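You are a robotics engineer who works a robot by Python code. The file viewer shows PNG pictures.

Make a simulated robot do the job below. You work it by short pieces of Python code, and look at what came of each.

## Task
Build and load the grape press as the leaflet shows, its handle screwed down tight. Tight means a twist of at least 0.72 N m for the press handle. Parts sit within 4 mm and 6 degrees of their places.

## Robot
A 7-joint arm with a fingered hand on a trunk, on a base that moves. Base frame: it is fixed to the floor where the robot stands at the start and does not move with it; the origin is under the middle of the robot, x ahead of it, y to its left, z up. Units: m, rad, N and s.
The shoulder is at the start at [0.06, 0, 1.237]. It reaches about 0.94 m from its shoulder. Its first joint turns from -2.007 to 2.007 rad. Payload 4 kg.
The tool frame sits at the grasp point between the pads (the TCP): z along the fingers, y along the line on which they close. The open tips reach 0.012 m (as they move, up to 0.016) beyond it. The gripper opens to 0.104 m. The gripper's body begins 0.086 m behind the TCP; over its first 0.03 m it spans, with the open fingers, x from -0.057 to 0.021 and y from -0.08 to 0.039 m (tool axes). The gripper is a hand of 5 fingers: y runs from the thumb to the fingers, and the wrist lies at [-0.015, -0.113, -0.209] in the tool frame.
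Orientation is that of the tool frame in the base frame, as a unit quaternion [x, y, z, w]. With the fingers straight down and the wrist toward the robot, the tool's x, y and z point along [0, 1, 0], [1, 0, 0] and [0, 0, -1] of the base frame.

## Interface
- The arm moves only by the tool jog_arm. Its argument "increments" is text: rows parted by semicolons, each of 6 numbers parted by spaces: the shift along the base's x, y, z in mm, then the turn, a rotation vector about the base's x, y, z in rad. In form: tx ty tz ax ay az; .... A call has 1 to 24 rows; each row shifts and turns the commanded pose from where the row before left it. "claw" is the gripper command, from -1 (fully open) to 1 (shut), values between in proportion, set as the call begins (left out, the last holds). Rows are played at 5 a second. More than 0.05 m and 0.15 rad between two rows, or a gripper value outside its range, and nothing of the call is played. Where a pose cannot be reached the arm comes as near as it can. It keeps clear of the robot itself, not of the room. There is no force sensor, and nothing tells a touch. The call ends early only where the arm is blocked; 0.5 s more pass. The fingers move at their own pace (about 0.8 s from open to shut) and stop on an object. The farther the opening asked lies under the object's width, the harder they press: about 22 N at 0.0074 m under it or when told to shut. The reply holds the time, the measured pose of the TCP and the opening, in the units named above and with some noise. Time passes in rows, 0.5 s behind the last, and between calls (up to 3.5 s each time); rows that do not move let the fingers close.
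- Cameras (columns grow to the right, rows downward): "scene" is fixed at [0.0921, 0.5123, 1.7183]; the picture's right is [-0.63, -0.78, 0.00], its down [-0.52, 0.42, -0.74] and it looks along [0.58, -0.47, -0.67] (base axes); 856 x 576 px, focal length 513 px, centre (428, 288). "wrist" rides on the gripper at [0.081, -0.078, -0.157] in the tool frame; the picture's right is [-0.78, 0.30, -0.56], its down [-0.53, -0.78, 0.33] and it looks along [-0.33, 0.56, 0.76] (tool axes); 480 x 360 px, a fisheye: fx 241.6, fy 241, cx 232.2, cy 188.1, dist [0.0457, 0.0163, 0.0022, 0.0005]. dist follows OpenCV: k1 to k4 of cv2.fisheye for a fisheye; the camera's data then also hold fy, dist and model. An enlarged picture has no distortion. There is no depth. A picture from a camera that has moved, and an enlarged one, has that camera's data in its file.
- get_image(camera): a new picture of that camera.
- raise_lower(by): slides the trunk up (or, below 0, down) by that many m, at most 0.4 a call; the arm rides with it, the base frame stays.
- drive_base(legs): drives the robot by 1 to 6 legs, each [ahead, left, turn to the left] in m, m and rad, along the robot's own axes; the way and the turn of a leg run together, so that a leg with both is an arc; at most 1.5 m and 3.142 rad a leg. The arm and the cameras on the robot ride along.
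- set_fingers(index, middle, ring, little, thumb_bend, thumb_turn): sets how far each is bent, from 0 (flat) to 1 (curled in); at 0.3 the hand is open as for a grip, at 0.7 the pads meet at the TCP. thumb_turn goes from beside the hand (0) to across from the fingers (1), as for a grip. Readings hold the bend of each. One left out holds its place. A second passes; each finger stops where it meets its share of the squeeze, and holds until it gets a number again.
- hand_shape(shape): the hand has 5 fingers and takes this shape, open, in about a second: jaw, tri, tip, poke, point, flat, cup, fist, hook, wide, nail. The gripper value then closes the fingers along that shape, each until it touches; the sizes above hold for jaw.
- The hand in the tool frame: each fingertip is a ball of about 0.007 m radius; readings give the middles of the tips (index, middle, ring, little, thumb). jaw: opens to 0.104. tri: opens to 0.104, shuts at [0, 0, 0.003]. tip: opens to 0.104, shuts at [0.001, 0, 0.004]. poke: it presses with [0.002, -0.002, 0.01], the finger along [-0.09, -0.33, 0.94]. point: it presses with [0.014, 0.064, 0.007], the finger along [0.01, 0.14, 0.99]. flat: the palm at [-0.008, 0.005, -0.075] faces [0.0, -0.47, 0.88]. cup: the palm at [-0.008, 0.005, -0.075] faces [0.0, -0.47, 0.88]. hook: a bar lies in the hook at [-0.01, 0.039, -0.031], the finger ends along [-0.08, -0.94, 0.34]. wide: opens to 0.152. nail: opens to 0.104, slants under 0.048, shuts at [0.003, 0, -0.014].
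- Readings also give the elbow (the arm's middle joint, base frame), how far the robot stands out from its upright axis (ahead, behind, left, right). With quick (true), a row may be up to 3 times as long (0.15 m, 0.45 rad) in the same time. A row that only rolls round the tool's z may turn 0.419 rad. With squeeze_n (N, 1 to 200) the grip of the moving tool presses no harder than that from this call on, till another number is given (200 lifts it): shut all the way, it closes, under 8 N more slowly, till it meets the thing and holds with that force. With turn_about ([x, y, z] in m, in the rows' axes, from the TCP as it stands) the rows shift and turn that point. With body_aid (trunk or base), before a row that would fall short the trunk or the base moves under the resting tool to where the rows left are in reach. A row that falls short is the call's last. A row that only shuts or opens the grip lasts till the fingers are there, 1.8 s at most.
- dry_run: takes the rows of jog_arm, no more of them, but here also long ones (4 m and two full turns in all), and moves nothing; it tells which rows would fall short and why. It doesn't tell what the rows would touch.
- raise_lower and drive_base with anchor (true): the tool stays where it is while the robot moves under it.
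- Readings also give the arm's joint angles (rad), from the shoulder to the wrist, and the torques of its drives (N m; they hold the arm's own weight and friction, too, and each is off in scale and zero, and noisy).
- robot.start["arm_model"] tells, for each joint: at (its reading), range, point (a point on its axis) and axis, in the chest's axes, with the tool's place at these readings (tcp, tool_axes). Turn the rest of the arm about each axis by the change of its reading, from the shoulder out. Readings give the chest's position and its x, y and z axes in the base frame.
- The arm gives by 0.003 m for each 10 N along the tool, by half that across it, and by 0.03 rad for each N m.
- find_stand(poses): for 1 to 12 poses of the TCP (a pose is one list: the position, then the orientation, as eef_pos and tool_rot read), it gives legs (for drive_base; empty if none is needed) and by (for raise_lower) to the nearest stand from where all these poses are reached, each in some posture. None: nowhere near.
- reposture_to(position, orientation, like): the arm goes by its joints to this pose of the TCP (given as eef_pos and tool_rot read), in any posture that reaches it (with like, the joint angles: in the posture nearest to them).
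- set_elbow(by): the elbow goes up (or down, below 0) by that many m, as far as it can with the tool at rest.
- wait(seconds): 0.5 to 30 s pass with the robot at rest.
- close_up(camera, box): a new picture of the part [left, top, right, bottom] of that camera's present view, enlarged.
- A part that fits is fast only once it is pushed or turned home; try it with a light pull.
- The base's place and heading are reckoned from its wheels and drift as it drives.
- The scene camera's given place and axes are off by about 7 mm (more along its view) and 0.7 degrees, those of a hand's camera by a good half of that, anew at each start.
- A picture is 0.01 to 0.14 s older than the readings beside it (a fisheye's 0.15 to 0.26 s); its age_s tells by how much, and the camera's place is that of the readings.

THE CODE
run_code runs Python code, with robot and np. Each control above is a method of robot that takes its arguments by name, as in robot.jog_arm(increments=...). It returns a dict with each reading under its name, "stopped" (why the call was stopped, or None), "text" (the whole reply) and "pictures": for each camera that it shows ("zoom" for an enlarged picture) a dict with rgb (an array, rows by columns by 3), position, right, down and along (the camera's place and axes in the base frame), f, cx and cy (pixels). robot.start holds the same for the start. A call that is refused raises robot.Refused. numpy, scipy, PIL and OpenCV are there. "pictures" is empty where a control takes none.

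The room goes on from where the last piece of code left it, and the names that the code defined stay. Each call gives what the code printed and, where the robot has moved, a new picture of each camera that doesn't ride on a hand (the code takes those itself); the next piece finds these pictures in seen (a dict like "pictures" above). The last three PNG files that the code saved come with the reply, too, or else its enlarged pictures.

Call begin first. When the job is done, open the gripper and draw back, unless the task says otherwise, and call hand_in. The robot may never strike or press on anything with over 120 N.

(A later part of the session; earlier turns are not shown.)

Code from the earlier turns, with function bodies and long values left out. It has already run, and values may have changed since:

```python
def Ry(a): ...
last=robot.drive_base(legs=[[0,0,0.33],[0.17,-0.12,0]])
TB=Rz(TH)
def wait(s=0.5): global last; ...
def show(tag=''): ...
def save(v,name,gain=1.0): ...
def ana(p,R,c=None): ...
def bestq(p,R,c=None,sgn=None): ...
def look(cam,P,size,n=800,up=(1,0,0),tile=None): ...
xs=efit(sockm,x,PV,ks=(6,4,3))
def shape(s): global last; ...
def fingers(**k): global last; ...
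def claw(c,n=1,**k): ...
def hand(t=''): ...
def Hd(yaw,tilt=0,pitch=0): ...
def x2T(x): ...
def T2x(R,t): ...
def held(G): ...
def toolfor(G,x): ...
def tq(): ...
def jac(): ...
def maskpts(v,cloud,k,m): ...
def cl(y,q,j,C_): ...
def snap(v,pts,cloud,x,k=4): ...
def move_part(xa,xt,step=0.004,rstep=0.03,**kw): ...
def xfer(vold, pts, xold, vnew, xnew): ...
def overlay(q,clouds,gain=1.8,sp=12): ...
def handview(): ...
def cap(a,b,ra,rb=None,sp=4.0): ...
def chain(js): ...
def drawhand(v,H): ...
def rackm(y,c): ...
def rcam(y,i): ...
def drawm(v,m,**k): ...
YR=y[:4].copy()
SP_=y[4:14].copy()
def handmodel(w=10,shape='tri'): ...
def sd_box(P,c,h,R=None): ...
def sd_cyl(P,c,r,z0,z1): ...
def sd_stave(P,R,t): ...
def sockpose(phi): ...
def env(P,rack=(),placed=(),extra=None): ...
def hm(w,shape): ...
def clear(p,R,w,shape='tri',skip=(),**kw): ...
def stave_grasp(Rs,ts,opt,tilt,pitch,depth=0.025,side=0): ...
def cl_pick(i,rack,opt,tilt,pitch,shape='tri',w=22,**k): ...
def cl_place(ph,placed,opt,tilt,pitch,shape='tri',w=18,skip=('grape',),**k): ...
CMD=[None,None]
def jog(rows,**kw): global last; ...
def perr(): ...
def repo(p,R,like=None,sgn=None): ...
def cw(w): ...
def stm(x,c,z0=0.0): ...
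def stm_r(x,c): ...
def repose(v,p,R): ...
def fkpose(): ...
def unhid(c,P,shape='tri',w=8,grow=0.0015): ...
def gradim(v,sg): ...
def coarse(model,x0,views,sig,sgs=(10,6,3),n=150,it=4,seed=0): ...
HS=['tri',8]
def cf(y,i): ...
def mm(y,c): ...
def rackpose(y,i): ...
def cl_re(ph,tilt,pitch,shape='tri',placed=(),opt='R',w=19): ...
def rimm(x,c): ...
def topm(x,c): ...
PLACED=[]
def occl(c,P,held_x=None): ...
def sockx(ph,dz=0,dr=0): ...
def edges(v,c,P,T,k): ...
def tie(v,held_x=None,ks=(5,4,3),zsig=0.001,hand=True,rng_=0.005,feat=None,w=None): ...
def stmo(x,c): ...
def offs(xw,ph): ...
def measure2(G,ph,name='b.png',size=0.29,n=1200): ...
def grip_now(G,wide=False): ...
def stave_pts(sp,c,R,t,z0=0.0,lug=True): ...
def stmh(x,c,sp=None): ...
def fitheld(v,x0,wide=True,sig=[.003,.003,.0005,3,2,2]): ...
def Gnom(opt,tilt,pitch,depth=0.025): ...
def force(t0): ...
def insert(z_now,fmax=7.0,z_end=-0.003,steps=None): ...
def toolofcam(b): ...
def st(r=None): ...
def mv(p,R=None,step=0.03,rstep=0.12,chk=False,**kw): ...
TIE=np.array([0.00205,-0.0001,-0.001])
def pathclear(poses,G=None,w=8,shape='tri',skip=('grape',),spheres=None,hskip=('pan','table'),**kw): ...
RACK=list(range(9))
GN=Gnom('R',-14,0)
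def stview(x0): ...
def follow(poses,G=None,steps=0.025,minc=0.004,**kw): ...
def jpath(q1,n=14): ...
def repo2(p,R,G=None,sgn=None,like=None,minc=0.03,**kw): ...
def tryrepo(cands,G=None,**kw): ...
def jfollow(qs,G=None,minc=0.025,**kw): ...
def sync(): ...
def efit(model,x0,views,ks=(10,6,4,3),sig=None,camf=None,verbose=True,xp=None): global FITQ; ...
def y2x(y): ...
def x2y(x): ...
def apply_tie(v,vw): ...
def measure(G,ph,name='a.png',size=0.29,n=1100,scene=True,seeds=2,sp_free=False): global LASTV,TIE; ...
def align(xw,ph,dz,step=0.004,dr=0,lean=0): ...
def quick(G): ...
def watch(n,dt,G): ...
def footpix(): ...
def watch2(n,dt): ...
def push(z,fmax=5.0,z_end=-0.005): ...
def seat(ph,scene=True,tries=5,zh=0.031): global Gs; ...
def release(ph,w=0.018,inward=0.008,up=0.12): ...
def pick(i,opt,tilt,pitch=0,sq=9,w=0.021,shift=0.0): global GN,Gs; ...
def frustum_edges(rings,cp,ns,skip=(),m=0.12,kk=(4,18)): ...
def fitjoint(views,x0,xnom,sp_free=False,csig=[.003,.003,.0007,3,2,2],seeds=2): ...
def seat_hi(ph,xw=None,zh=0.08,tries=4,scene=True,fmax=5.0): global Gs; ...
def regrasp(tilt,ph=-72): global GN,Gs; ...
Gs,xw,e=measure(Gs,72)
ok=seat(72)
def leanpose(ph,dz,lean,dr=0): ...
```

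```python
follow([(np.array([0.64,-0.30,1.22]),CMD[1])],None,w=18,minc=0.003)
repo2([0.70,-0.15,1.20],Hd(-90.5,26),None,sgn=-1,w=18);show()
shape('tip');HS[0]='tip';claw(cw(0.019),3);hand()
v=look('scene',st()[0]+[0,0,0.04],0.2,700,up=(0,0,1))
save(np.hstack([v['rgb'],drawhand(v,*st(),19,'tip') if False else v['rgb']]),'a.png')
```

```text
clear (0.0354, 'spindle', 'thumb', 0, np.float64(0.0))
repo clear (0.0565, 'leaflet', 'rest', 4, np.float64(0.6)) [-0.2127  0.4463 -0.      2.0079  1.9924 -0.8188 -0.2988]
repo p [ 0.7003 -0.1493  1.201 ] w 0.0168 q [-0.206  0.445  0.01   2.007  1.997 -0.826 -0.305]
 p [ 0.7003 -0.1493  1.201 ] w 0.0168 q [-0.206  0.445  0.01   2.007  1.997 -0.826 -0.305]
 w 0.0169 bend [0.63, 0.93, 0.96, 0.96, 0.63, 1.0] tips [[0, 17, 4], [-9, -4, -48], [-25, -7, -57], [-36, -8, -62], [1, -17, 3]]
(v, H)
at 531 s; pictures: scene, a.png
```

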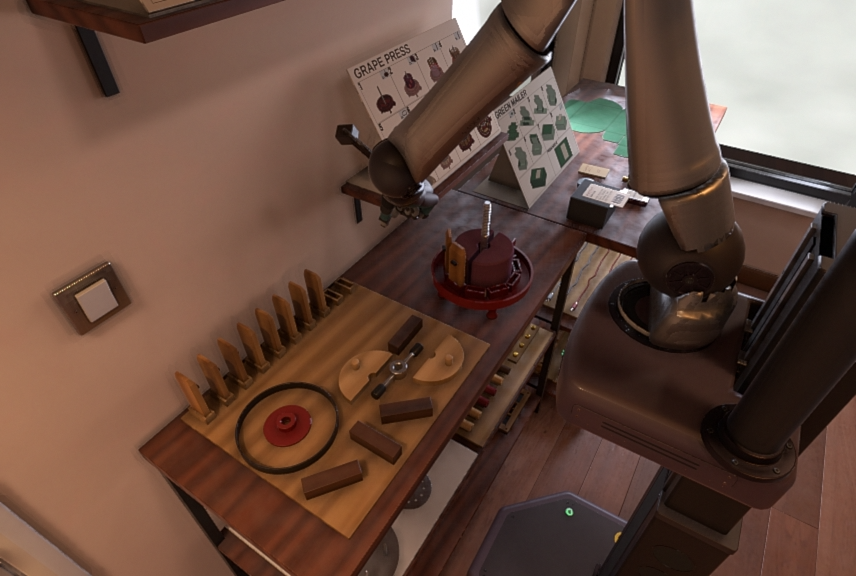

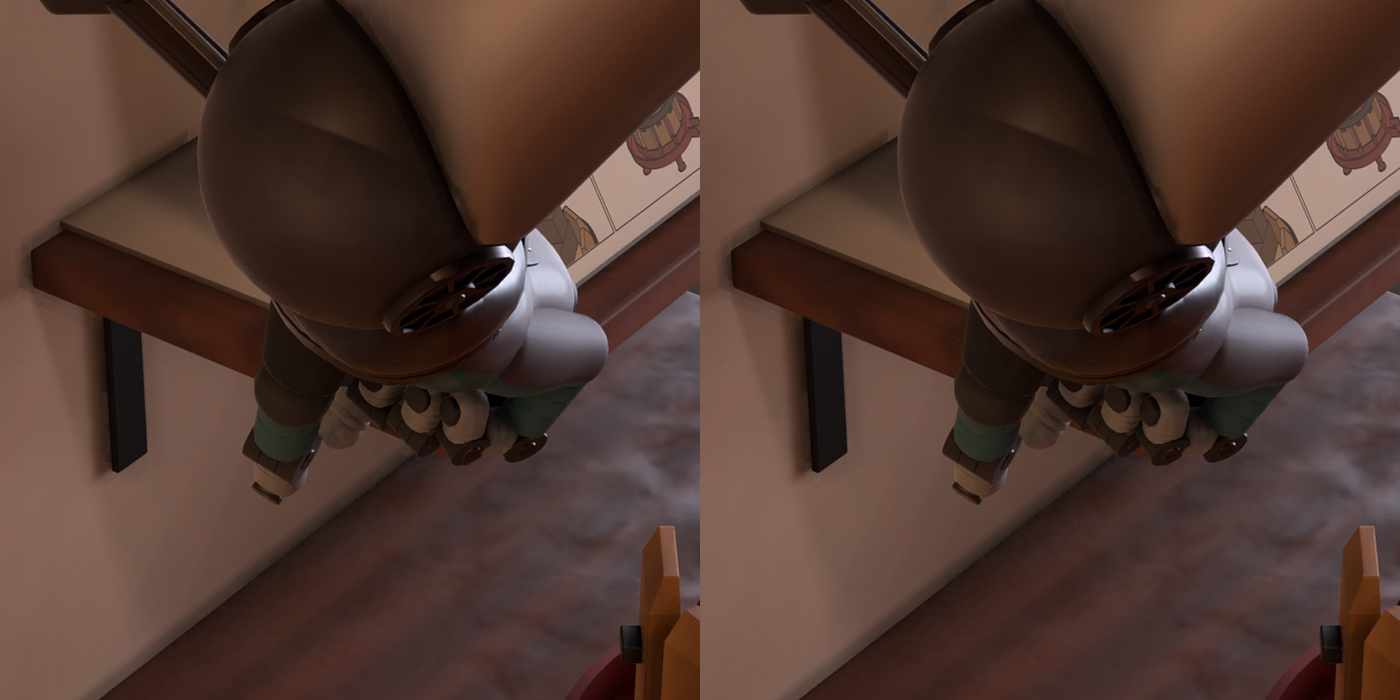

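```python
p,R=st()
vw=look('wrist',p+R@[-0.01,0,-0.03],0.13,700,up=tuple(-R[:,2]))
H=handmodel(19,'tip')
save(np.hstack([drawhand(vw,{k:H[k] for k in('middle','index','thumb','rest')}),drawhand(v,{k:H[k] for k in('middle','index','thumb','rest')})]),'a.png')
A,nm=hm(11,'tip')
for tilt in (20,24,28):
  for depth in (0.025,0.022,0.019,0.017):
    pg,Rh=stave_grasp(np.eye(3),np.zeros(3),'R',tilt,-7,depth)
    d=sd_stave(pg+A[:,:3]@Rh.T,np.eye(3),np.zeros(3))-A[:,3]
    print(tilt,depth,{k:round(d[nm==k].min()*1000,1) for k in('middle','rest','palm')})
```

```text
20 0.025 {'middle': np.float64(-5.0), 'rest': np.float64(12.6), 'palm': np.float64(47.4)}
20 0.022 {'middle': np.float64(-2.7), 'rest': np.float64(13.0), 'palm': np.float64(50.2)}
20 0.019 {'middle': np.float64(0.0), 'rest': np.float64(13.8), 'palm': np.float64(52.9)}
20 0.017 {'middle': np.float64(2.0), 'rest': np.float64(14.6), 'palm': np.float64(54.7)}
24 0.025 {'middle': np.float64(-3.5), 'rest': np.float64(14.4), 'palm': np.float64(46.8)}
24 0.022 {'middle': np.float64(-2.5), 'rest': np.float64(14.5), 'palm': np.float64(49.5)}
24 0.019 {'middle': np.float64(-0.4), 'rest': np.float64(14.9), 'palm': np.float64(52.3)}
24 0.017 {'middle': np.float64(1.3), 'rest': np.float64(15.4), 'palm': np.float64(54.2)}
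28 0.025 {'middle': np.float64(-1.7), 'rest': np.float64(15.6), 'palm': np.float64(46.4)}
28 0.022 {'middle': np.float64(-1.5), 'rest': np.float64(16.1), 'palm': np.float64(49.1)}
28 0.019 {'middle': np.float64(-0.2), 'rest': np.float64(16.2), 'palm': np.float64(51.7)}
28 0.017 {'middle': np.float64(1.1), 'rest': np.float64(16.4), 'palm': np.float64(53.5)}
at 531 s; pictures: a.png
```

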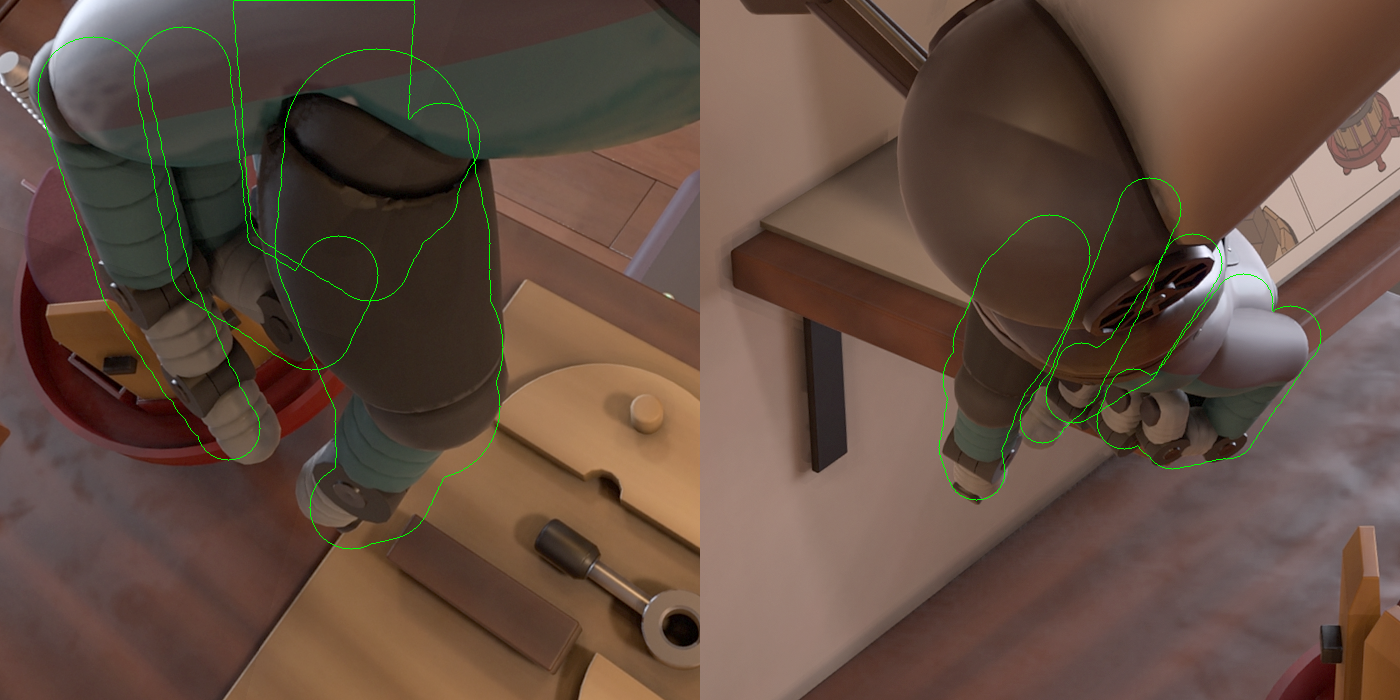

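```python
fingers(middle=1.0,ring=1.0,little=1.0);hand()
fingers(index=0.66,thumb_bend=0.66);hand()
fingers(index=0.62,thumb_bend=0.62);hand()
p,R=st()
vw=look('wrist',p+R@[-0.01,0,-0.03],0.13,700,up=tuple(-R[:,2]));v=look('scene',st()[0]+[0,0,0.02],0.14,700,up=(0,0,1))
save(np.hstack([drawhand(vw,{k:H[k] for k in('middle','index','thumb')}),drawhand(v,{k:H[k] for k in('middle','index','thumb')})]),'a.png')
```

```text
w 0.0188 bend [0.62, 1.0, 1.0, 1.0, 0.62, 1.0] tips [[0, 17, 4], [-9, -7, -57], [-25, -11, -62], [-36, -9, -67], [1, -17, 3]]
 w 0.0107 bend [0.66, 1.0, 1.0, 1.0, 0.65, 1.0] tips [[4, 12, 4], [-9, -7, -57], [-25, -11, -62], [-36, -9, -67], [0, -14, 3]]
 w 0.0207 bend [0.63, 1.0, 1.0, 1.0, 0.62, 1.0] tips [[6, 17, 4], [-9, -7, -57], [-25, -11, -62], [-36, -9, -67], [0, -18, 3]]
at 535 s; pictures: scene, a.png
```

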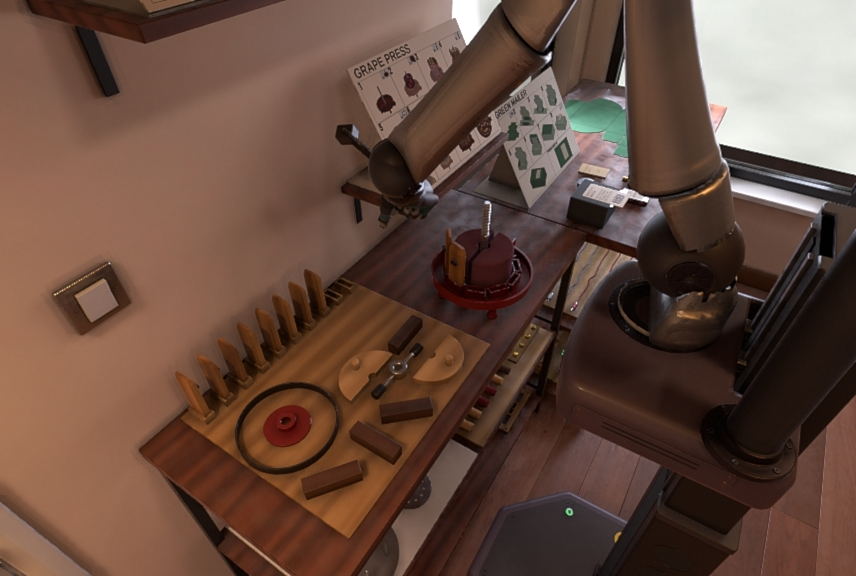

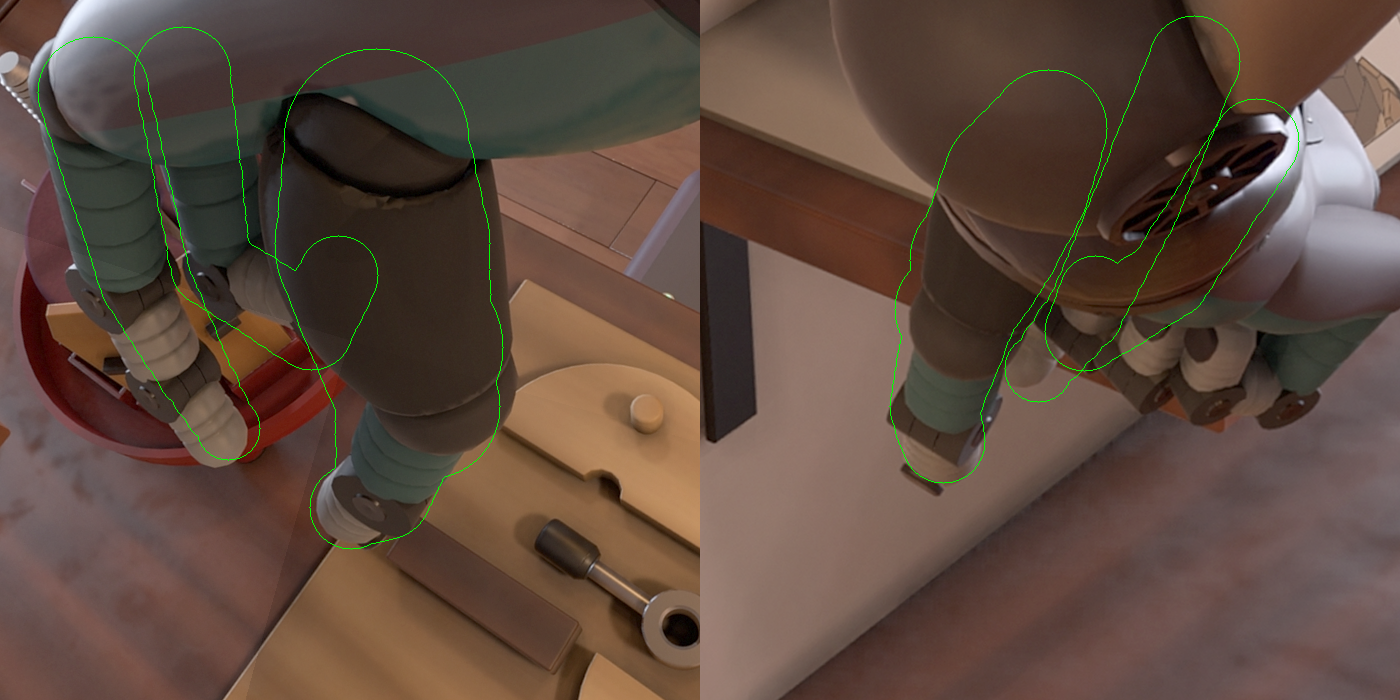

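```python
def pick(i,opt,tilt,pitch=0,sq=9,w=0.021,shift=0.0,depth=0.025,back=0.07):
    global GN,Gs
    Rs,ts=rackpose(YR,i);pg,Rh=stave_grasp(Rs,ts,opt,tilt,pitch,depth);GN=Gnom(opt,tilt,pitch,depth)
    claw(cw(w),2)
    follow([(pg+[-0.06,0,0.085],Rh),(pg+[0,0,0.045],Rh)],None,steps=[0.03,0.015],w=int(w*1000),shape=HS[0]);wait()
    v=look('wrist',ts+[0,0,0.09],0.16,750,up=(1,0,0));x0=T2x(Rs,ts)
    def m(x,c):
        P,T,ww=stave_pts(SP_,c,*x2T(x),z0=0.02)
        if c.get('uh') is None:c['uh']=unhid(c,P,HS[0],int(w*1000),grow=-0.001)
        return P,T,ww*c['uh']
    xa=coarse(m,x0,[v],[.0015,.0015,.0003,.5,.1,.1],sgs=(6,3));xa=efit(m,xa,[v],ks=(6,4,3),sig=[.002,.002,.0002,.5,.2,.2],xp=x0,verbose=False)
    d=(x2y(xa)-x2y(x0))[:3];print('stave',i,'off',(d*1000).round(1),FITQ,'perr',perr()[:3])
    im1=drawm(v,m(xa,v));save(im1,'c.png')
    if np.abs(d).max()>0.004 or FITQ[1]<0.55:raise Exception('check the stave')
    e=perr()[:3]/1000;pg=pg+np.r_[0.5*(d[:2]-e[:2]),0]+Rh[:,1]*shift
    t0=tq();mv(pg,Rh,step=0.008);print('F down',force(t0).round(1),perr()[:3]);claw(1,3,squeeze_n=sq);wait(0.5);hand();RACK.remove(i)
    v2=look('scene',ts+[0,0,0.11],0.12,750,up=(0,0,1));save(np.hstack([im1,(255*(v2['rgb']/255.)**(1/1.4)).astype('u1')]),'c.png');t0=tq()
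    for dz in(0.006,0.012):
        mv(CMD[0]+[0,0,dz],step=0.003);F=force(t0)
        if F[2]<-8:raise Exception('stuck %s'%F)
    mv(CMD[0]+[0,0,0.016],step=0.005);mv(CMD[0]+[-back,0,0.02],step=0.012);Gs=GN;hand()
shape('tip');claw(cw(0.019),3);hand()
pick(7,'R',27,-7,sq=12,w=0.019,depth=0.020)
```

```text
w 0.0186 bend [0.62, 0.93, 0.95, 0.96, 0.62, 1.0] tips [[0, 16, 3], [-9, -4, -47], [-26, -7, -55], [-36, -9, -62], [0, -18, 3]]
clear (0.0166, 'rack7', 'thumb', 1, np.float64(1.0))
stave 7 off [ 0.3 -0.2  0.2] (0.42, 0.94, 86) perr [ 0.78  0.74 -0.  ]
F down [ 0.1 -0.  -0. ] [ 0.08 -1.54  0.58]
 w 0.0103 bend [0.68, 1.0, 1.0, 1.0, 0.66, 1.0] tips [[2, 10, 4], [-8, -3, -56], [-24, -6, -65], [-37, -6, -70], [1, -12, 2]]
 w 0.011 bend [0.68, 1.0, 1.0, 1.0, 0.65, 1.0] tips [[2, 10, 4], [-9, -2, -59], [-25, -4, -66], [-37, -6, -70], [1, -11, 2]]
at 550 s; pictures: scene, c.png
```

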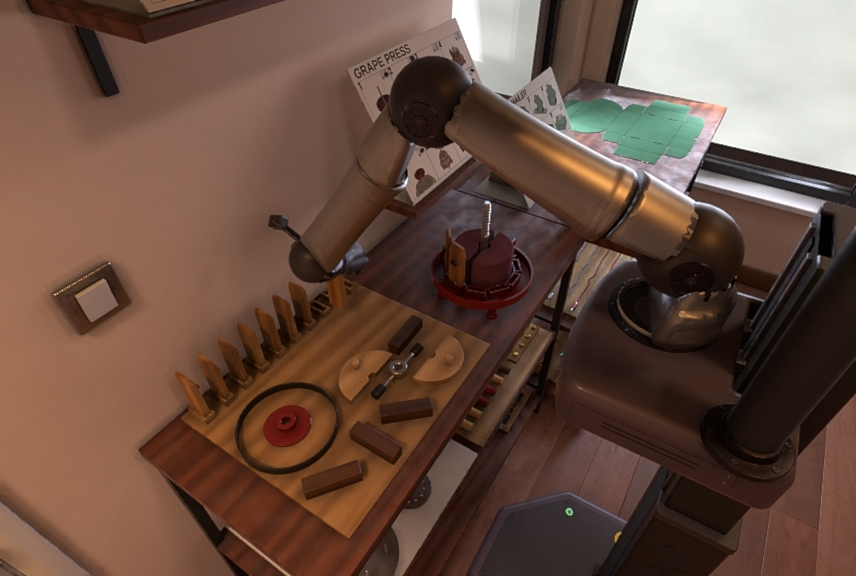

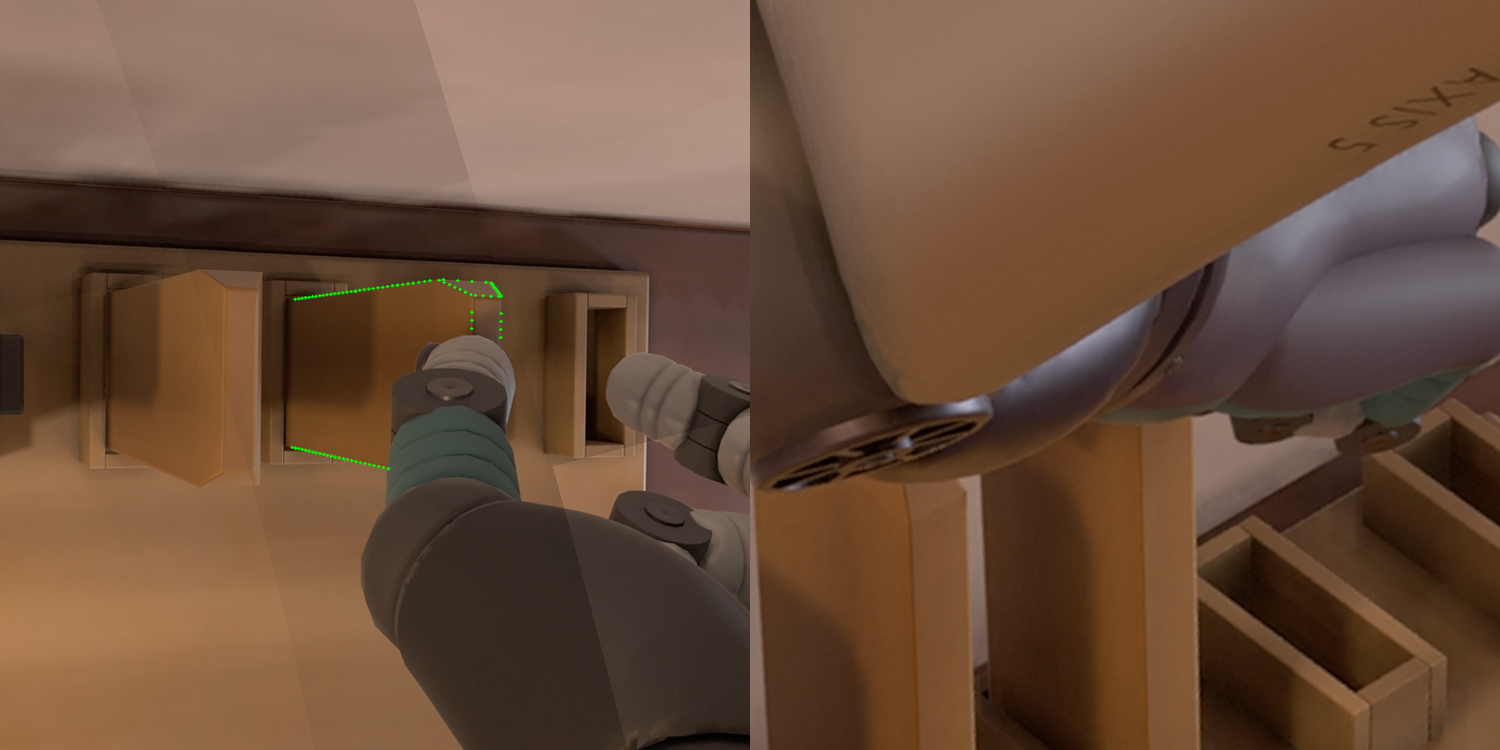

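```python
show()
for dz in(0.2,0.09,0):
    pt,Rt=toolfor(Gs,leanpose(0,dz,2));print(dz,pt,bestq(pt,Rt,sgn=-1),bestq(pt,Rt,sgn=1))
for yaw in(-80,-60,-40,-20,0):
    p=np.array([0.66,-0.40,1.25]);print(yaw,bestq(p,Hd(yaw,27,-7),sgn=-1))
p,R=st();v=look('wrist',p+[0,0,-0.04],0.2,600,up=tuple(-R[:,2]));s=look('scene',p+[0,0,-0.04],0.18,600,up=(0,0,1))
x0=held(Gs);save(np.hstack([drawm(v,stmh(x0,v)),drawm(s,stmh(x0,s))]),'a.png')
```

```text
p [ 0.8415 -0.1282  1.0325] w 0.011 q [-0.255  1.141 -0.026  1.375  1.923 -0.911 -0.171]
0.2 [ 0.7113 -0.4094  1.2191] [ 0.8761  0.7459  0.      1.4829 -2.0048 -0.9859  1.7588] [ 0.8761  0.7459  0.      1.4829  1.1367  0.9859 -1.3828]
0.09 [ 0.7113 -0.4094  1.1091] [ 0.8757  0.9643  0.      1.4719 -1.865  -0.9113  1.5203] [ 0.8757  0.9643  0.      1.4719  1.2766  0.9113 -1.6213]
0 [ 0.7113 -0.4094  1.0191] [ 0.8753  1.1726  0.      1.3887 -1.7675 -0.8806  1.365 ] [ 0.8753  1.1726  0.      1.3887  1.3741  0.8806 -1.7766]
-80 [ 0.5072  0.3032 -0.      2.0838  1.3911 -0.3531 -0.4366]
-60 [ 0.0472  0.3876 -0.7307  2.0848 -1.0642 -0.2925  1.8035]
-40 [ 0.8253  0.3669  0.      1.9907 -1.5463 -0.4178  1.8002]
-20 [ 0.9101  0.4748  0.      1.8225 -1.87   -0.7372  1.8273]
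0 [ 0.9361  0.6052  0.      1.6056 -2.0789 -1.0373  1.7806]
at 550 s; pictures: a.png
```

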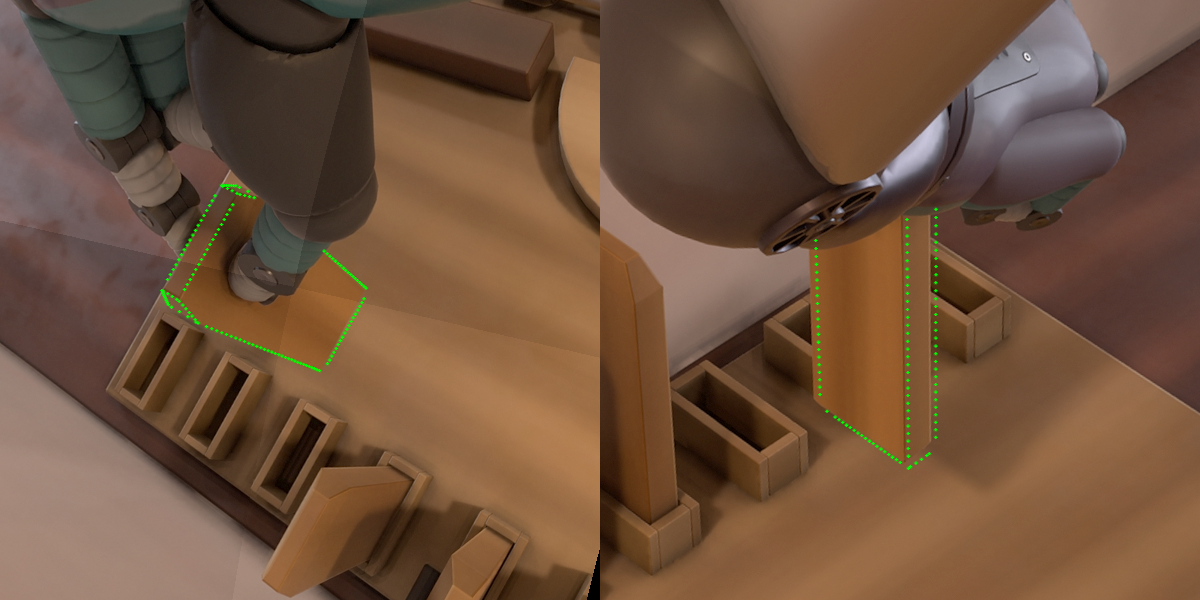

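```python
kw=dict(shape='tip',w=11)
follow([(np.array([0.76,-0.13,1.14]),CMD[1]),(np.array([0.68,-0.20,1.27]),Hd(-85,27,-7))],Gs,**kw);show()
qc=bestq(np.array([0.65,-0.40,1.27]),Hd(-35,27,-7),sgn=1);print(qc)
jfollow([qc],Gs,**kw)
```

```text
clear (0.0502, 'rack6', 'part', 0, np.float64(0.0))
 p [ 0.6795 -0.1996  1.2701] w 0.011 q [-0.166  0.246 -0.035  2.086  1.937 -0.859 -0.452]
[ 0.868   0.3381  0.      1.9561  1.3934  0.5162 -1.2165]
clear (0.0479, 'spindle', 'part', 12, np.float64(0.67)) 13
 p [ 0.6505 -0.4004  1.2713] w 0.011 q [ 1.871  0.836  1.384  1.96   2.066 -0.309 -2.309]
at 558 s; pictures: scene
```

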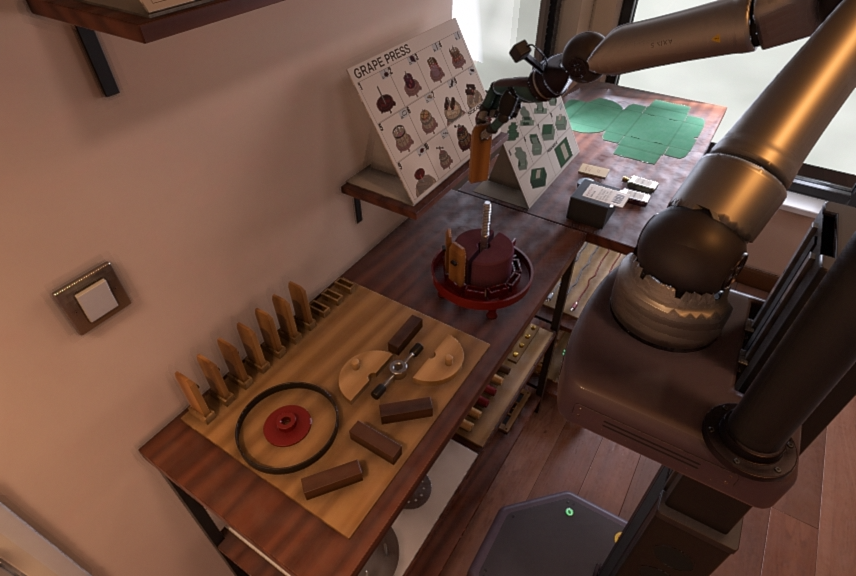

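```python
print(last['text'][:1500])
print(TB.T@np.array(last['elbow']) if 'elbow' in last else last.keys())
for o in ana(*st()):print(np.round(o[0]),o[2])
```

```text
time: 557.7
eef_pos: [0.7452, -0.1691, 1.2711]
tool_rot: [0.785, 0.571, 0.22, -0.092]
gripper_width: 0.011
shape: tip
bend: [0.68, 1.0, 1.0, 1.0, 0.65, 1.0]
fingertips: [[0.0018, 0.0101, 0.0043], [-0.009, -0.0025, -0.0591], [-0.0253, -0.0035, -0.0663], [-0.0369, -0.0065, -0.0699], [0.001, -0.0113, 0.002]]
joint angles: [1.871, 0.836, 1.384, 1.96, 2.066, -0.309, -2.309]
joint torques: [0.09, -13.31, 6.55, -5.16, -0.1, 0.97, -0.18]
elbow: [0.2688, -0.2964, 1.5713]
joints allow a turn about the tool's z of: [5.934, -0.524]
trunk travel left (down, up): [-0.916, 0.074]
robot x, y, heading: [0.2027, -0.0588, 0.34]
stands out: [0.502, 0.276, 0.276, 0.371]
chest position: [0.2025, -0.0599, 1.3355]
chest axes: [[0.9421, 0.3353, -0.0005], [-0.3353, 0.9421, 0.0007], [0.0007, -0.0005, 1.0]]
[ 0.1582 -0.3675  1.5713]
0.0 [ 0.8622  0.3256 -0.      1.9607  1.3818  0.5111 -1.1998]
0.0 [ 0.8622  0.3256 -0.      1.9607 -1.7598 -0.5111  1.9418]
15.0 [ 1.4433  0.4024  0.6917  1.9607  1.0633  0.3061 -1.0133]
15.0 [ 1.4433  0.4024  0.6917  1.9607 -2.0783 -0.3061  2.1283]
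-15.0 [ 0.281   0.4024 -0.6917  1.9607  1.5588  0.7274 -1.2373]
-15.0 [ 0.281   0.4024 -0.6917  1.9607 -1.5828 -0.7274  1.9043]
30.0 [ 1.7341  0.5735  1.0962  1.9607  0.1668  0.171  -0.2449]
-30.0 [-0.0097  0.5735 -1.0962  1.9607  1.6942  0.9443 -1.221 ]
-30.0 [-0.0097  0.5735 -1.0962  1.9607 -1.4474 -0.9443  1.9206]
45.0 [ 1.8545  0.7776  1.337   1.9607 -0.9334  0.2628  0.7276]
45.0 [ 1.8545  0.7776  1.337   1.9607  2.2082 -0.2628 -2.414 ]
-45.0 [-0.1301  0.7776 -1.337   1.9607  1.8175  1.1579 -1.175 ]
-45.0 [-0.1301  0.7776 -1.337   1.9607 -1.3241 -1.1579  1.9666]
60.0 [ 1.8956  0.9925  1.5096  1.9607 -1.3263  0.4609  0.9898]
60.0 [ 1.8956  0.9925  1.5096  1.9607  1.8153 -0.4609 -2.1518]
-60.0 [-0.1713  0.9925 -1.5096  1.9607  1.9426  1.365  -1.1057]
-60.0 [-0.1713  0.9925 -1.5096  1.9607 -1.1989 -1.365   2.0359]
at 558 s; pictures: none, as the robot has not moved
```

```python
p=CMD[0].copy()
for pit in(-15,-22,-30,-36):
    print(pit)
    for o in sorted([o for o in ana(p,Hd(-35,27,pit)) if o[2][5]<0 and o[0]>=0],key=lambda o:-o[0]):print('  ',np.round(o[0]),o[2])
print('target')
for dz in(0.2,0.0):
  for o in sorted([o for o in ana(*toolfor(Gs,leanpose(0,dz,2))) if o[2][5]<0 and o[0]>=0],key=lambda o:-o[0]):print('  ',dz,np.round(o[0]),o[2])
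```

```text
-15
   45.0 [ 1.8861  0.7847  1.3435  2.059   1.2281 -0.1816 -1.4566]
   30.0 [ 1.7666  0.5732  1.1145  2.059  -0.7195 -0.0695  0.632 ]
   15.0 [ 1.4723  0.3936  0.717   2.059  -1.296  -0.272   1.3502]
   0.0 [ 0.8555  0.3112  0.      2.059  -1.3097 -0.4888  1.5099]
-22
   45.0 [ 1.8934  0.7956  1.3342  2.1411  0.4694 -0.2936 -0.7201]
   30.0 [ 1.7704  0.5794  1.1124  2.1411 -0.2284 -0.2633  0.1329]
   15.0 [ 1.4717  0.3953  0.7208  2.1411 -0.7314 -0.3751  0.7922]
   0.0 [ 0.841   0.3103 -0.      2.1411 -0.9213 -0.5464  1.143 ]
-30
   45.0 [ 1.8695  0.8166  1.2956  2.2214  0.1527 -0.5074 -0.4364]
   30.0 [ 1.7342  0.599   1.0753  2.2214 -0.1572 -0.5079  0.0496]
   15.0 [ 1.427   0.416   0.6884  2.2214 -0.4178 -0.5759  0.488 ]
   0.0 [ 0.8158  0.3332  0.      2.2214 -0.5836 -0.6899  0.8367]
-36
   60.0 [ 1.8995  1.0694  1.3993  2.2699  0.2044 -0.716  -0.7146]
   45.0 [ 1.8284  0.8394  1.2468  2.2699  0.0346 -0.6873 -0.3486]
   30.0 [ 1.6788  0.6238  1.0237  2.2699 -0.1415 -0.7002  0.0231]
   15.0 [ 1.3652  0.4464  0.6412  2.2699 -0.2933 -0.7521  0.3729]
   0.0 [ 0.7906  0.3686  0.      2.2699 -0.4033 -0.8338  0.6864]
target
   0.2 30.0 [ 1.3303  0.8657  0.7129  1.4874 -2.605  -0.7162  2.0773]
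   0.2 15.0 [ 1.1232  0.7735  0.378   1.4874 -2.273  -0.831   1.884 ]
   0.2 0.0 [ 0.8697  0.74    0.      1.4874 -2.005  -0.9804  1.763 ]
   0.0 45.0 [ 1.3534  1.3559  0.7653  1.3957 -2.7869 -0.4857  1.876 ]
   0.0 30.0 [ 1.2145  1.2546  0.5277  1.3957 -2.3452 -0.5779  1.5976]
   0.0 15.0 [ 1.0499  1.1892  0.2702  1.3957 -2.0164 -0.716   1.438 ]
   0.0 0.0 [ 0.8697  1.1665 -0.      1.3957 -1.7636 -0.8755  1.3643]
at 558 s; pictures: none, as the robot has not moved
```

```python
follow([(p,Hd(-35,27,-24))],Gs,**kw);show()
last=robot.set_elbow(by=0.1);print(last['stopped']);show();print(last['elbow'],perr())
```

```text
clear (0.048, 'spindle', 'part', 0, np.float64(0.0))
 p [ 0.652  -0.4018  1.2723] w 0.011 q [ 1.407  0.377  0.644  2.164  2.471  0.44  -2.386]
None
 p [ 0.6521 -0.4012  1.2718] w 0.011 q [ 1.21   0.34   0.415  2.166  2.395  0.496 -2.255]
[0.3331, -0.1265, 1.6672] [ 0.66  1.1   1.27  0.12 -0.05  0.19]
at 560 s; pictures: scene
```

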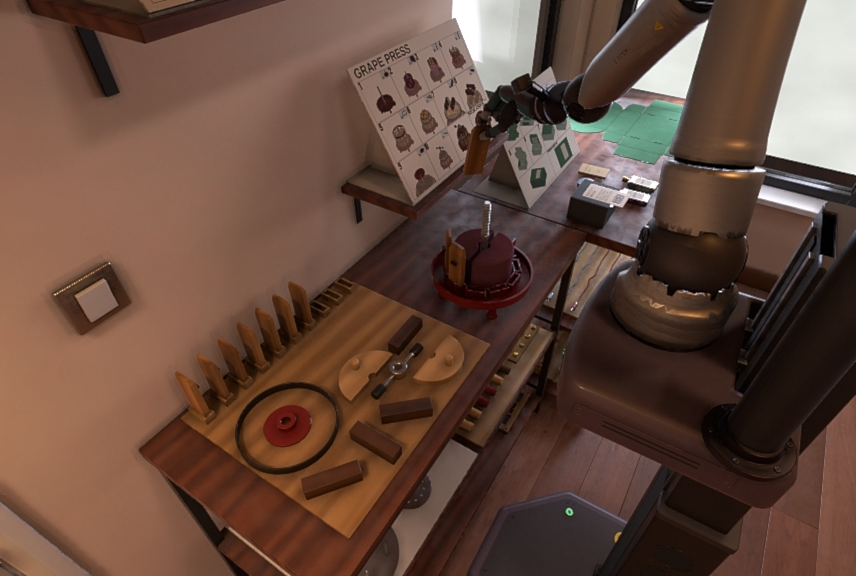

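```python
follow([(np.array([0.67,-0.41,1.265]),Hd(-15,27,-12)),toolfor(Gs,leanpose(0,0.215,2,-0.02)),toolfor(Gs,leanpose(0,0.10,2,-0.010))],Gs,steps=[0.025,0.025,0.015],**kw);wait();show();hand()
Gs,xw,e=measure(Gs,0)
```

```text
clear (0.0085, 'st36', 'part', 2, np.float64(1.0))
 p [ 0.7005 -0.411   1.1206] w 0.0094 q [ 1.169  0.972  0.415  1.511  0.918  0.712 -1.477]
 w 0.0094 bend [0.68, 1.0, 1.0, 1.0, 0.66, 1.0] tips [[1, 9, 2], [-9, -2, -59], [-25, -4, -66], [-37, -6, -70], [2, -12, 3]]
tie [1.94 3.05 0.43] -0.01 0.3 0.95 103 score 1.80
  wrist only (0.43, 0.89, 142) joint-wrist [ 0.1  0.1  0.2  0.7 -0.  -0.2]
held fit 0.59 0.86 310 dG [-0.4  2.8  1.4] ex [-0.35 -0.5 ] off (r,t,z, rot) [ -5.63   1.63 100.99   0.01  -3.97  -4.08] perr [-0.77 -1.61  1.54]
at 566 s; pictures: scene, a.png
```

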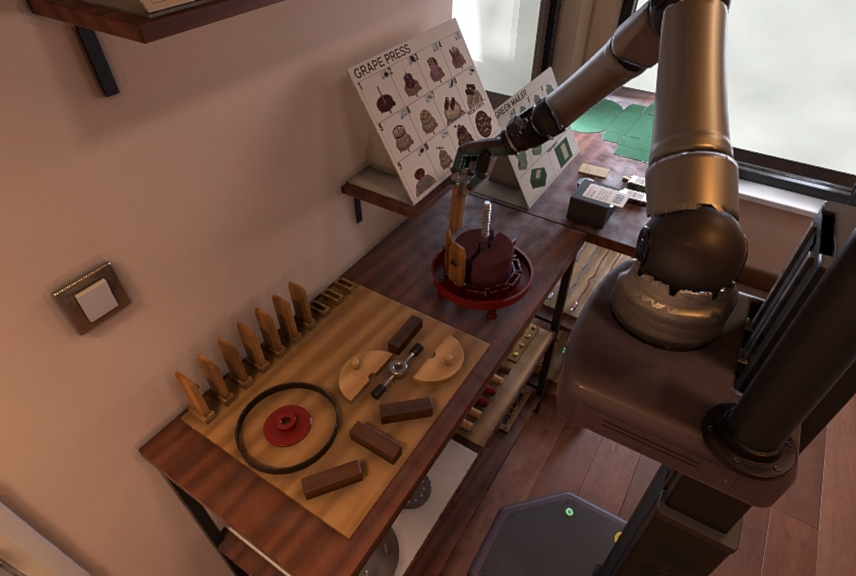

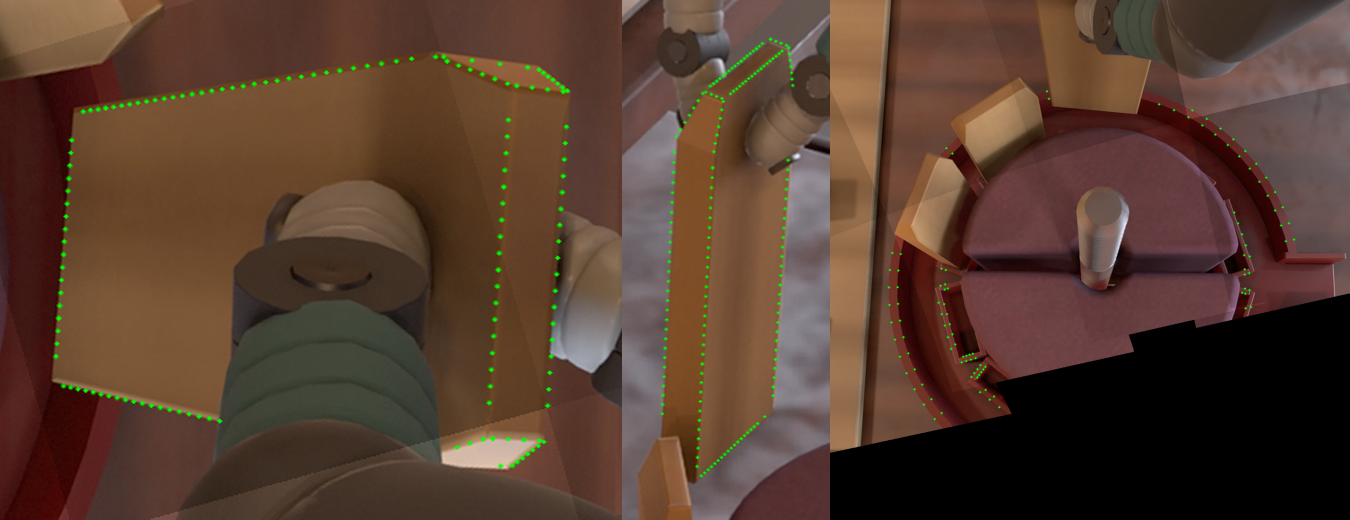

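```python
for lean in(1,2,3,4):
    print(lean,[clear(*toolfor(Gs,leanpose(0,dz,lean)),10 if dz>0.001 else 16,'tip',placed=PLACED,skip=('grape',))[:2] for dz in(0,0.01,0.02,0.035,0.05,0.07,0.09)])
print(TIE)
```

```text
1 [(0.0032, 'shelf'), (0.0028, 'shelf'), (0.0025, 'shelf'), (0.002, 'shelf'), (0.002, 'shelf'), (0.008, 'shelf'), (0.0168, 'shelf')]
2 [(0.0059, 'leaflet'), (0.0052, 'leaflet'), (0.005, 'shelf'), (0.0043, 'shelf'), (0.0043, 'shelf'), (0.0102, 'shelf'), (0.0186, 'shelf')]
3 [(0.0068, 'leaflet'), (0.0077, 'leaflet'), (0.0061, 'leaflet'), (0.0067, 'shelf'), (0.0067, 'shelf'), (0.0121, 'shelf'), (0.0204, 'shelf')]
4 [(0.0089, 'leaflet'), (0.0081, 'leaflet'), (0.0085, 'leaflet'), (0.009, 'shelf'), (0.009, 'shelf'), (0.0141, 'shelf'), (0.0222, 'shelf')]
[0.0019 0.003  0.0004]
at 566 s; pictures: none, as the robot has not moved
```

```python
align(xw,0,0.088,lean=3);wait()
Gs,xw,e=measure(Gs,0)
v=look('scene',[0.73,-0.40,1.08],0.16,700,up=(0,0,1));H=handmodel(10,'tip');save(drawhand(v,{k:H[k] for k in('middle','index')}),'b.png')
```

```text
tie [ 0.12  0.89 -0.35] -0.06 0.33 0.95 104 score 1.79
  wrist only (0.46, 0.94, 140) joint-wrist [ 0.1  0.  -0.   0.7  0.  -0.1]
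held fit 0.56 0.9 304 dG [-1.4  0.3 -0.8] ex [-0.1  -0.58] off (r,t,z, rot) [-0.63 -2.41 87.41 -0.77 -2.94  2.6 ] perr [0.44 0.13 1.67]
at 567 s; pictures: scene, a.png, b.png
```

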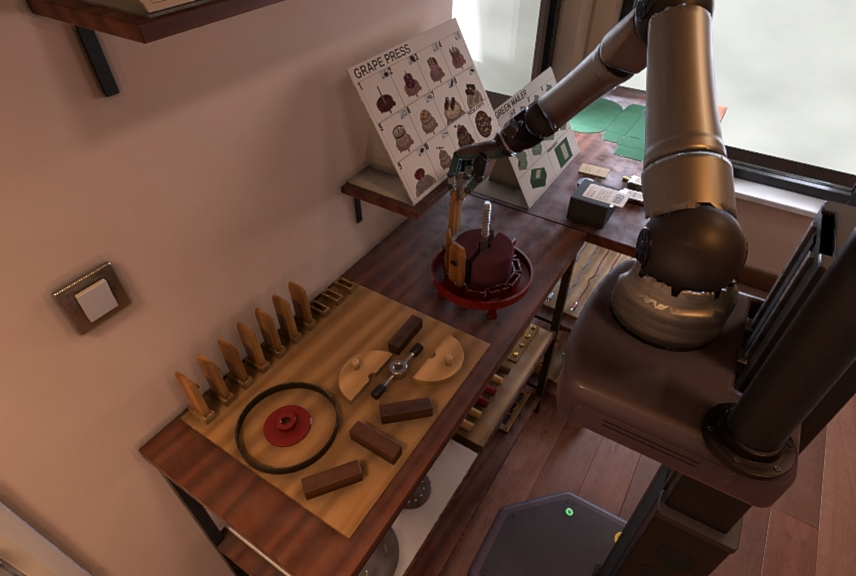

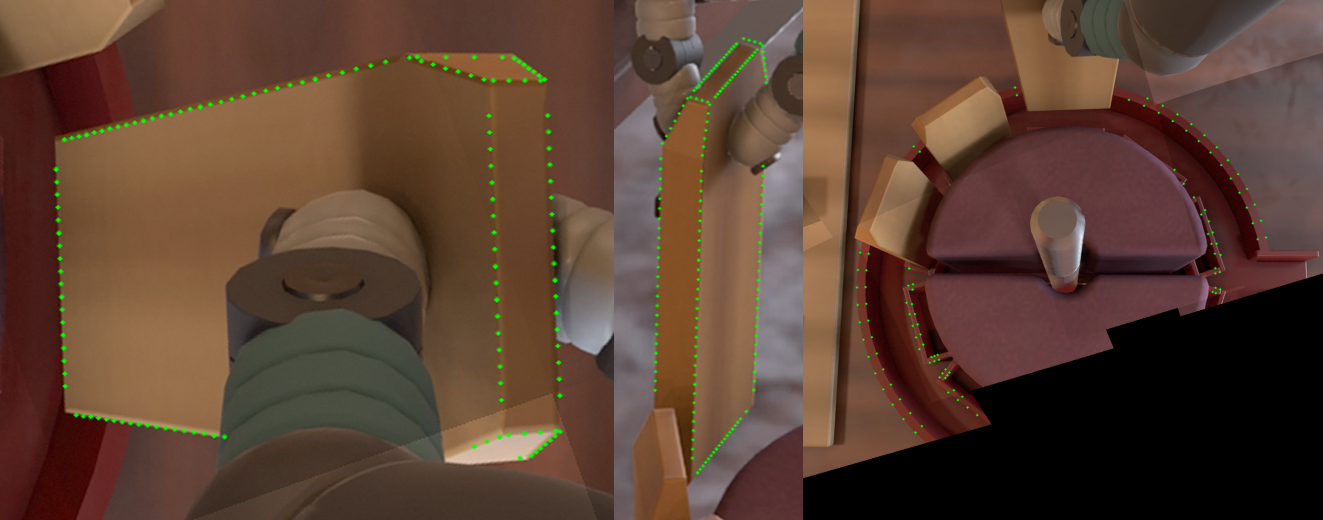

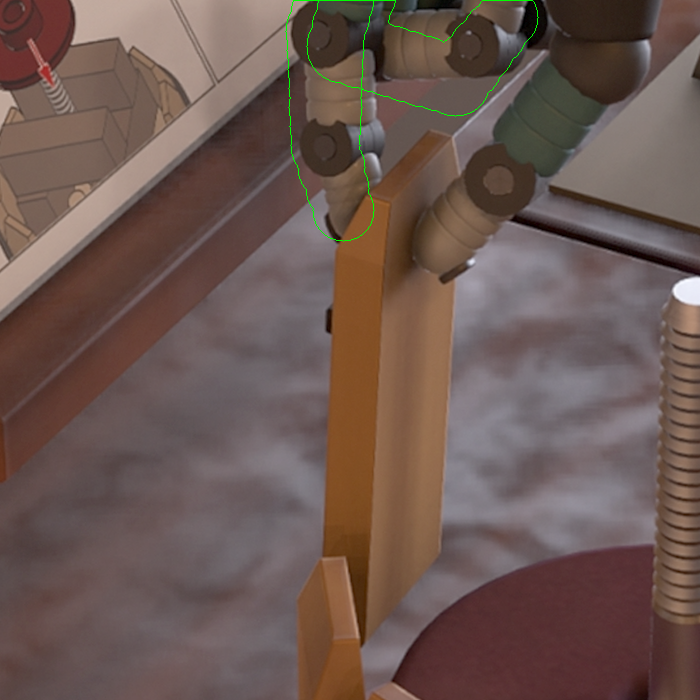

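```python
t0=tq();align(xw,0,0.06,lean=3,step=0.005);print(force(t0).round(1));wait();hand()
Gs,xw,e=measure(Gs,0)
t0=tq();align(xw,0,0.032,lean=3,step=0.005);print(force(t0).round(1));wait();hand()
Gs,xw,e=measure(Gs,0)
v=look('scene',[0.73,-0.40,1.07],0.16,700,up=(0,0,1));save(v,'b.png')
```

```text
[-0.2 -0.2  0.2]
 w 0.0106 bend [0.68, 1.0, 1.0, 1.0, 0.65, 1.0] tips [[1, 9, 2], [-9, -2, -59], [-25, -4, -66], [-37, -6, -70], [1, -12, 2]]
tie [ 0.91  1.97 -0.76] -0.02 0.25 0.98 83 score 1.78
  wrist only (0.47, 0.94, 122) joint-wrist [ 0.1  0.  -0.1  0.9 -0.  -0. ]
held fit 0.56 0.91 238 dG [-0.2  0.4 -0.1] ex [-0.5  -0.56] off (r,t,z, rot) [ 2.25 -0.2  59.88  0.17 -3.39  0.3 ] perr [ 1.13 -1.56  1.83]
[-0.6 -0.3  0.9]
 w 0.0106 bend [0.68, 1.0, 1.0, 1.0, 0.65, 1.0] tips [[1, 9, 2], [-9, -2, -59], [-25, -4, -66], [-37, -6, -70], [1, -12, 2]]
tie [ 0.49  1.59 -0.7 ] -0.02 0.22 0.97 70 score 1.81
  wrist only (0.53, 0.94, 99) joint-wrist [ 0.2  0.  -0.   0.6 -0.  -0.1]
held fit 0.54 0.91 191 dG [-0.2  0.2 -0.1] ex [-0.48 -0.48] off (r,t,z, rot) [-1.3   1.88 33.05  0.06 -2.89 -0.41] perr [0.46 0.64 2.79]
at 572 s; pictures: scene, a.png, b.png
```

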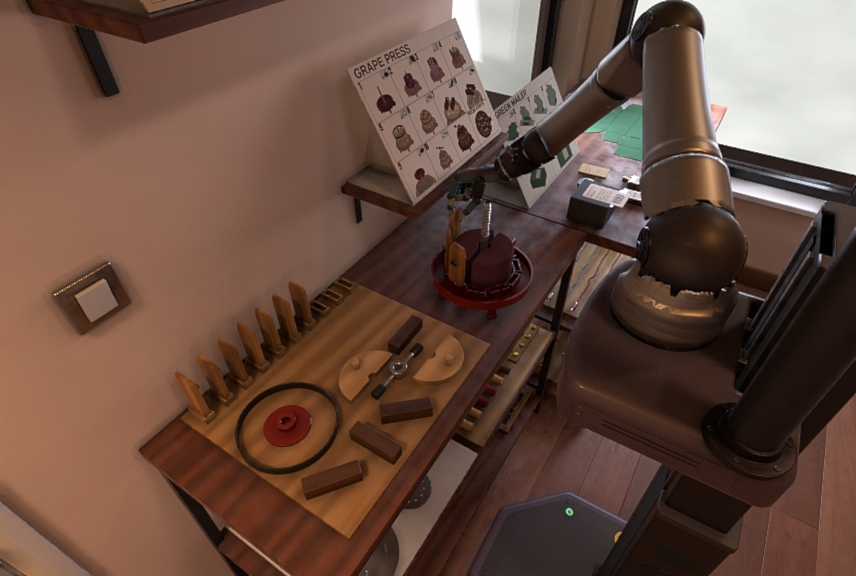

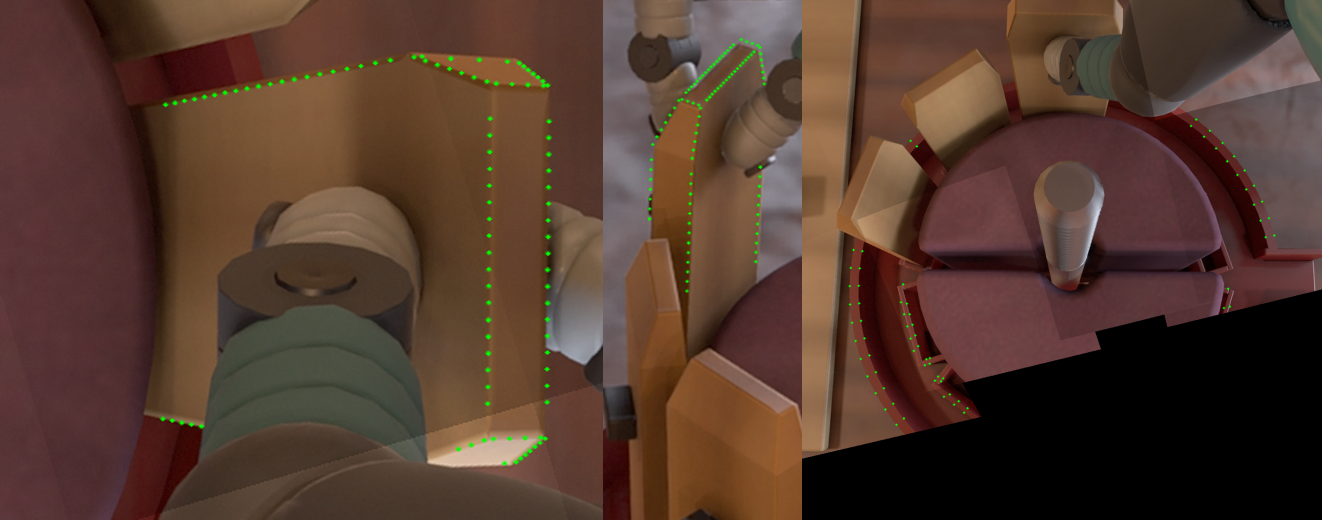

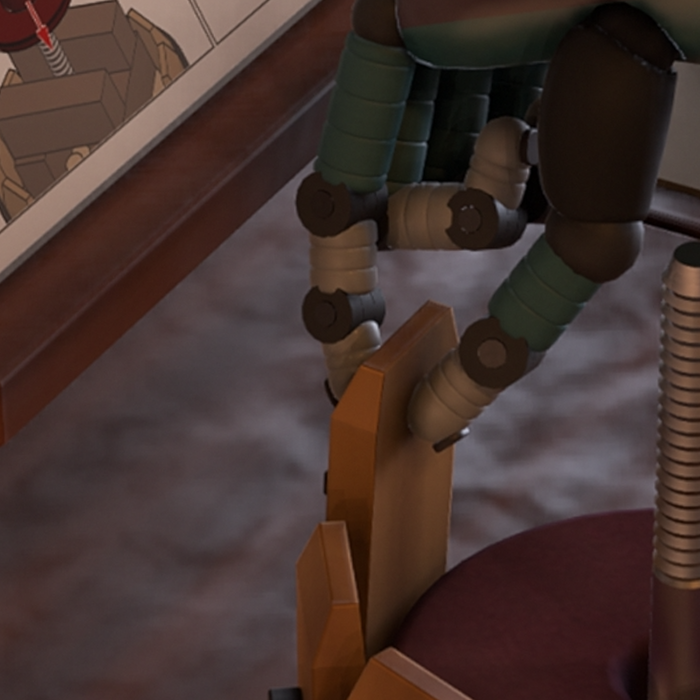

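```python
align(xw,0,0.024,lean=2.3,step=0.004)
z,F=push(0.024,4.0);print(z);hand()
wait();Gs,xw,e=measure(Gs,0)
```

```text
push [(21, 0.5), (18, 0.4), (15, -0.1), (12, 0.1), (9, 0.2), (6, 0.5), (3, 2.5), (1, 4.9)] [2.5 0.2 4.9]
0.0010000000000000044
 w 0.0103 bend [0.68, 1.0, 1.0, 1.0, 0.66, 1.0] tips [[1, 10, 4], [-9, -2, -59], [-25, -4, -66], [-37, -6, -70], [1, -11, 2]]
tie [ 0.55  1.18 -1.5 ] 0.01 0.2 1.0 52 score 1.78
  wrist only (0.56, 0.88, 84) joint-wrist [ 1.2  0.4  0.1  0.2  0.2 -0.6]
held fit 0.63 0.91 150 dG [ 0.7  0.1 -0.5] ex [-0.36 -0.3 ] off (r,t,z, rot) [-0.01 -1.26  2.6   0.09 -2.39 -0.42] perr [-0.22 -0.3   4.37]
at 578 s; pictures: scene, a.png
```

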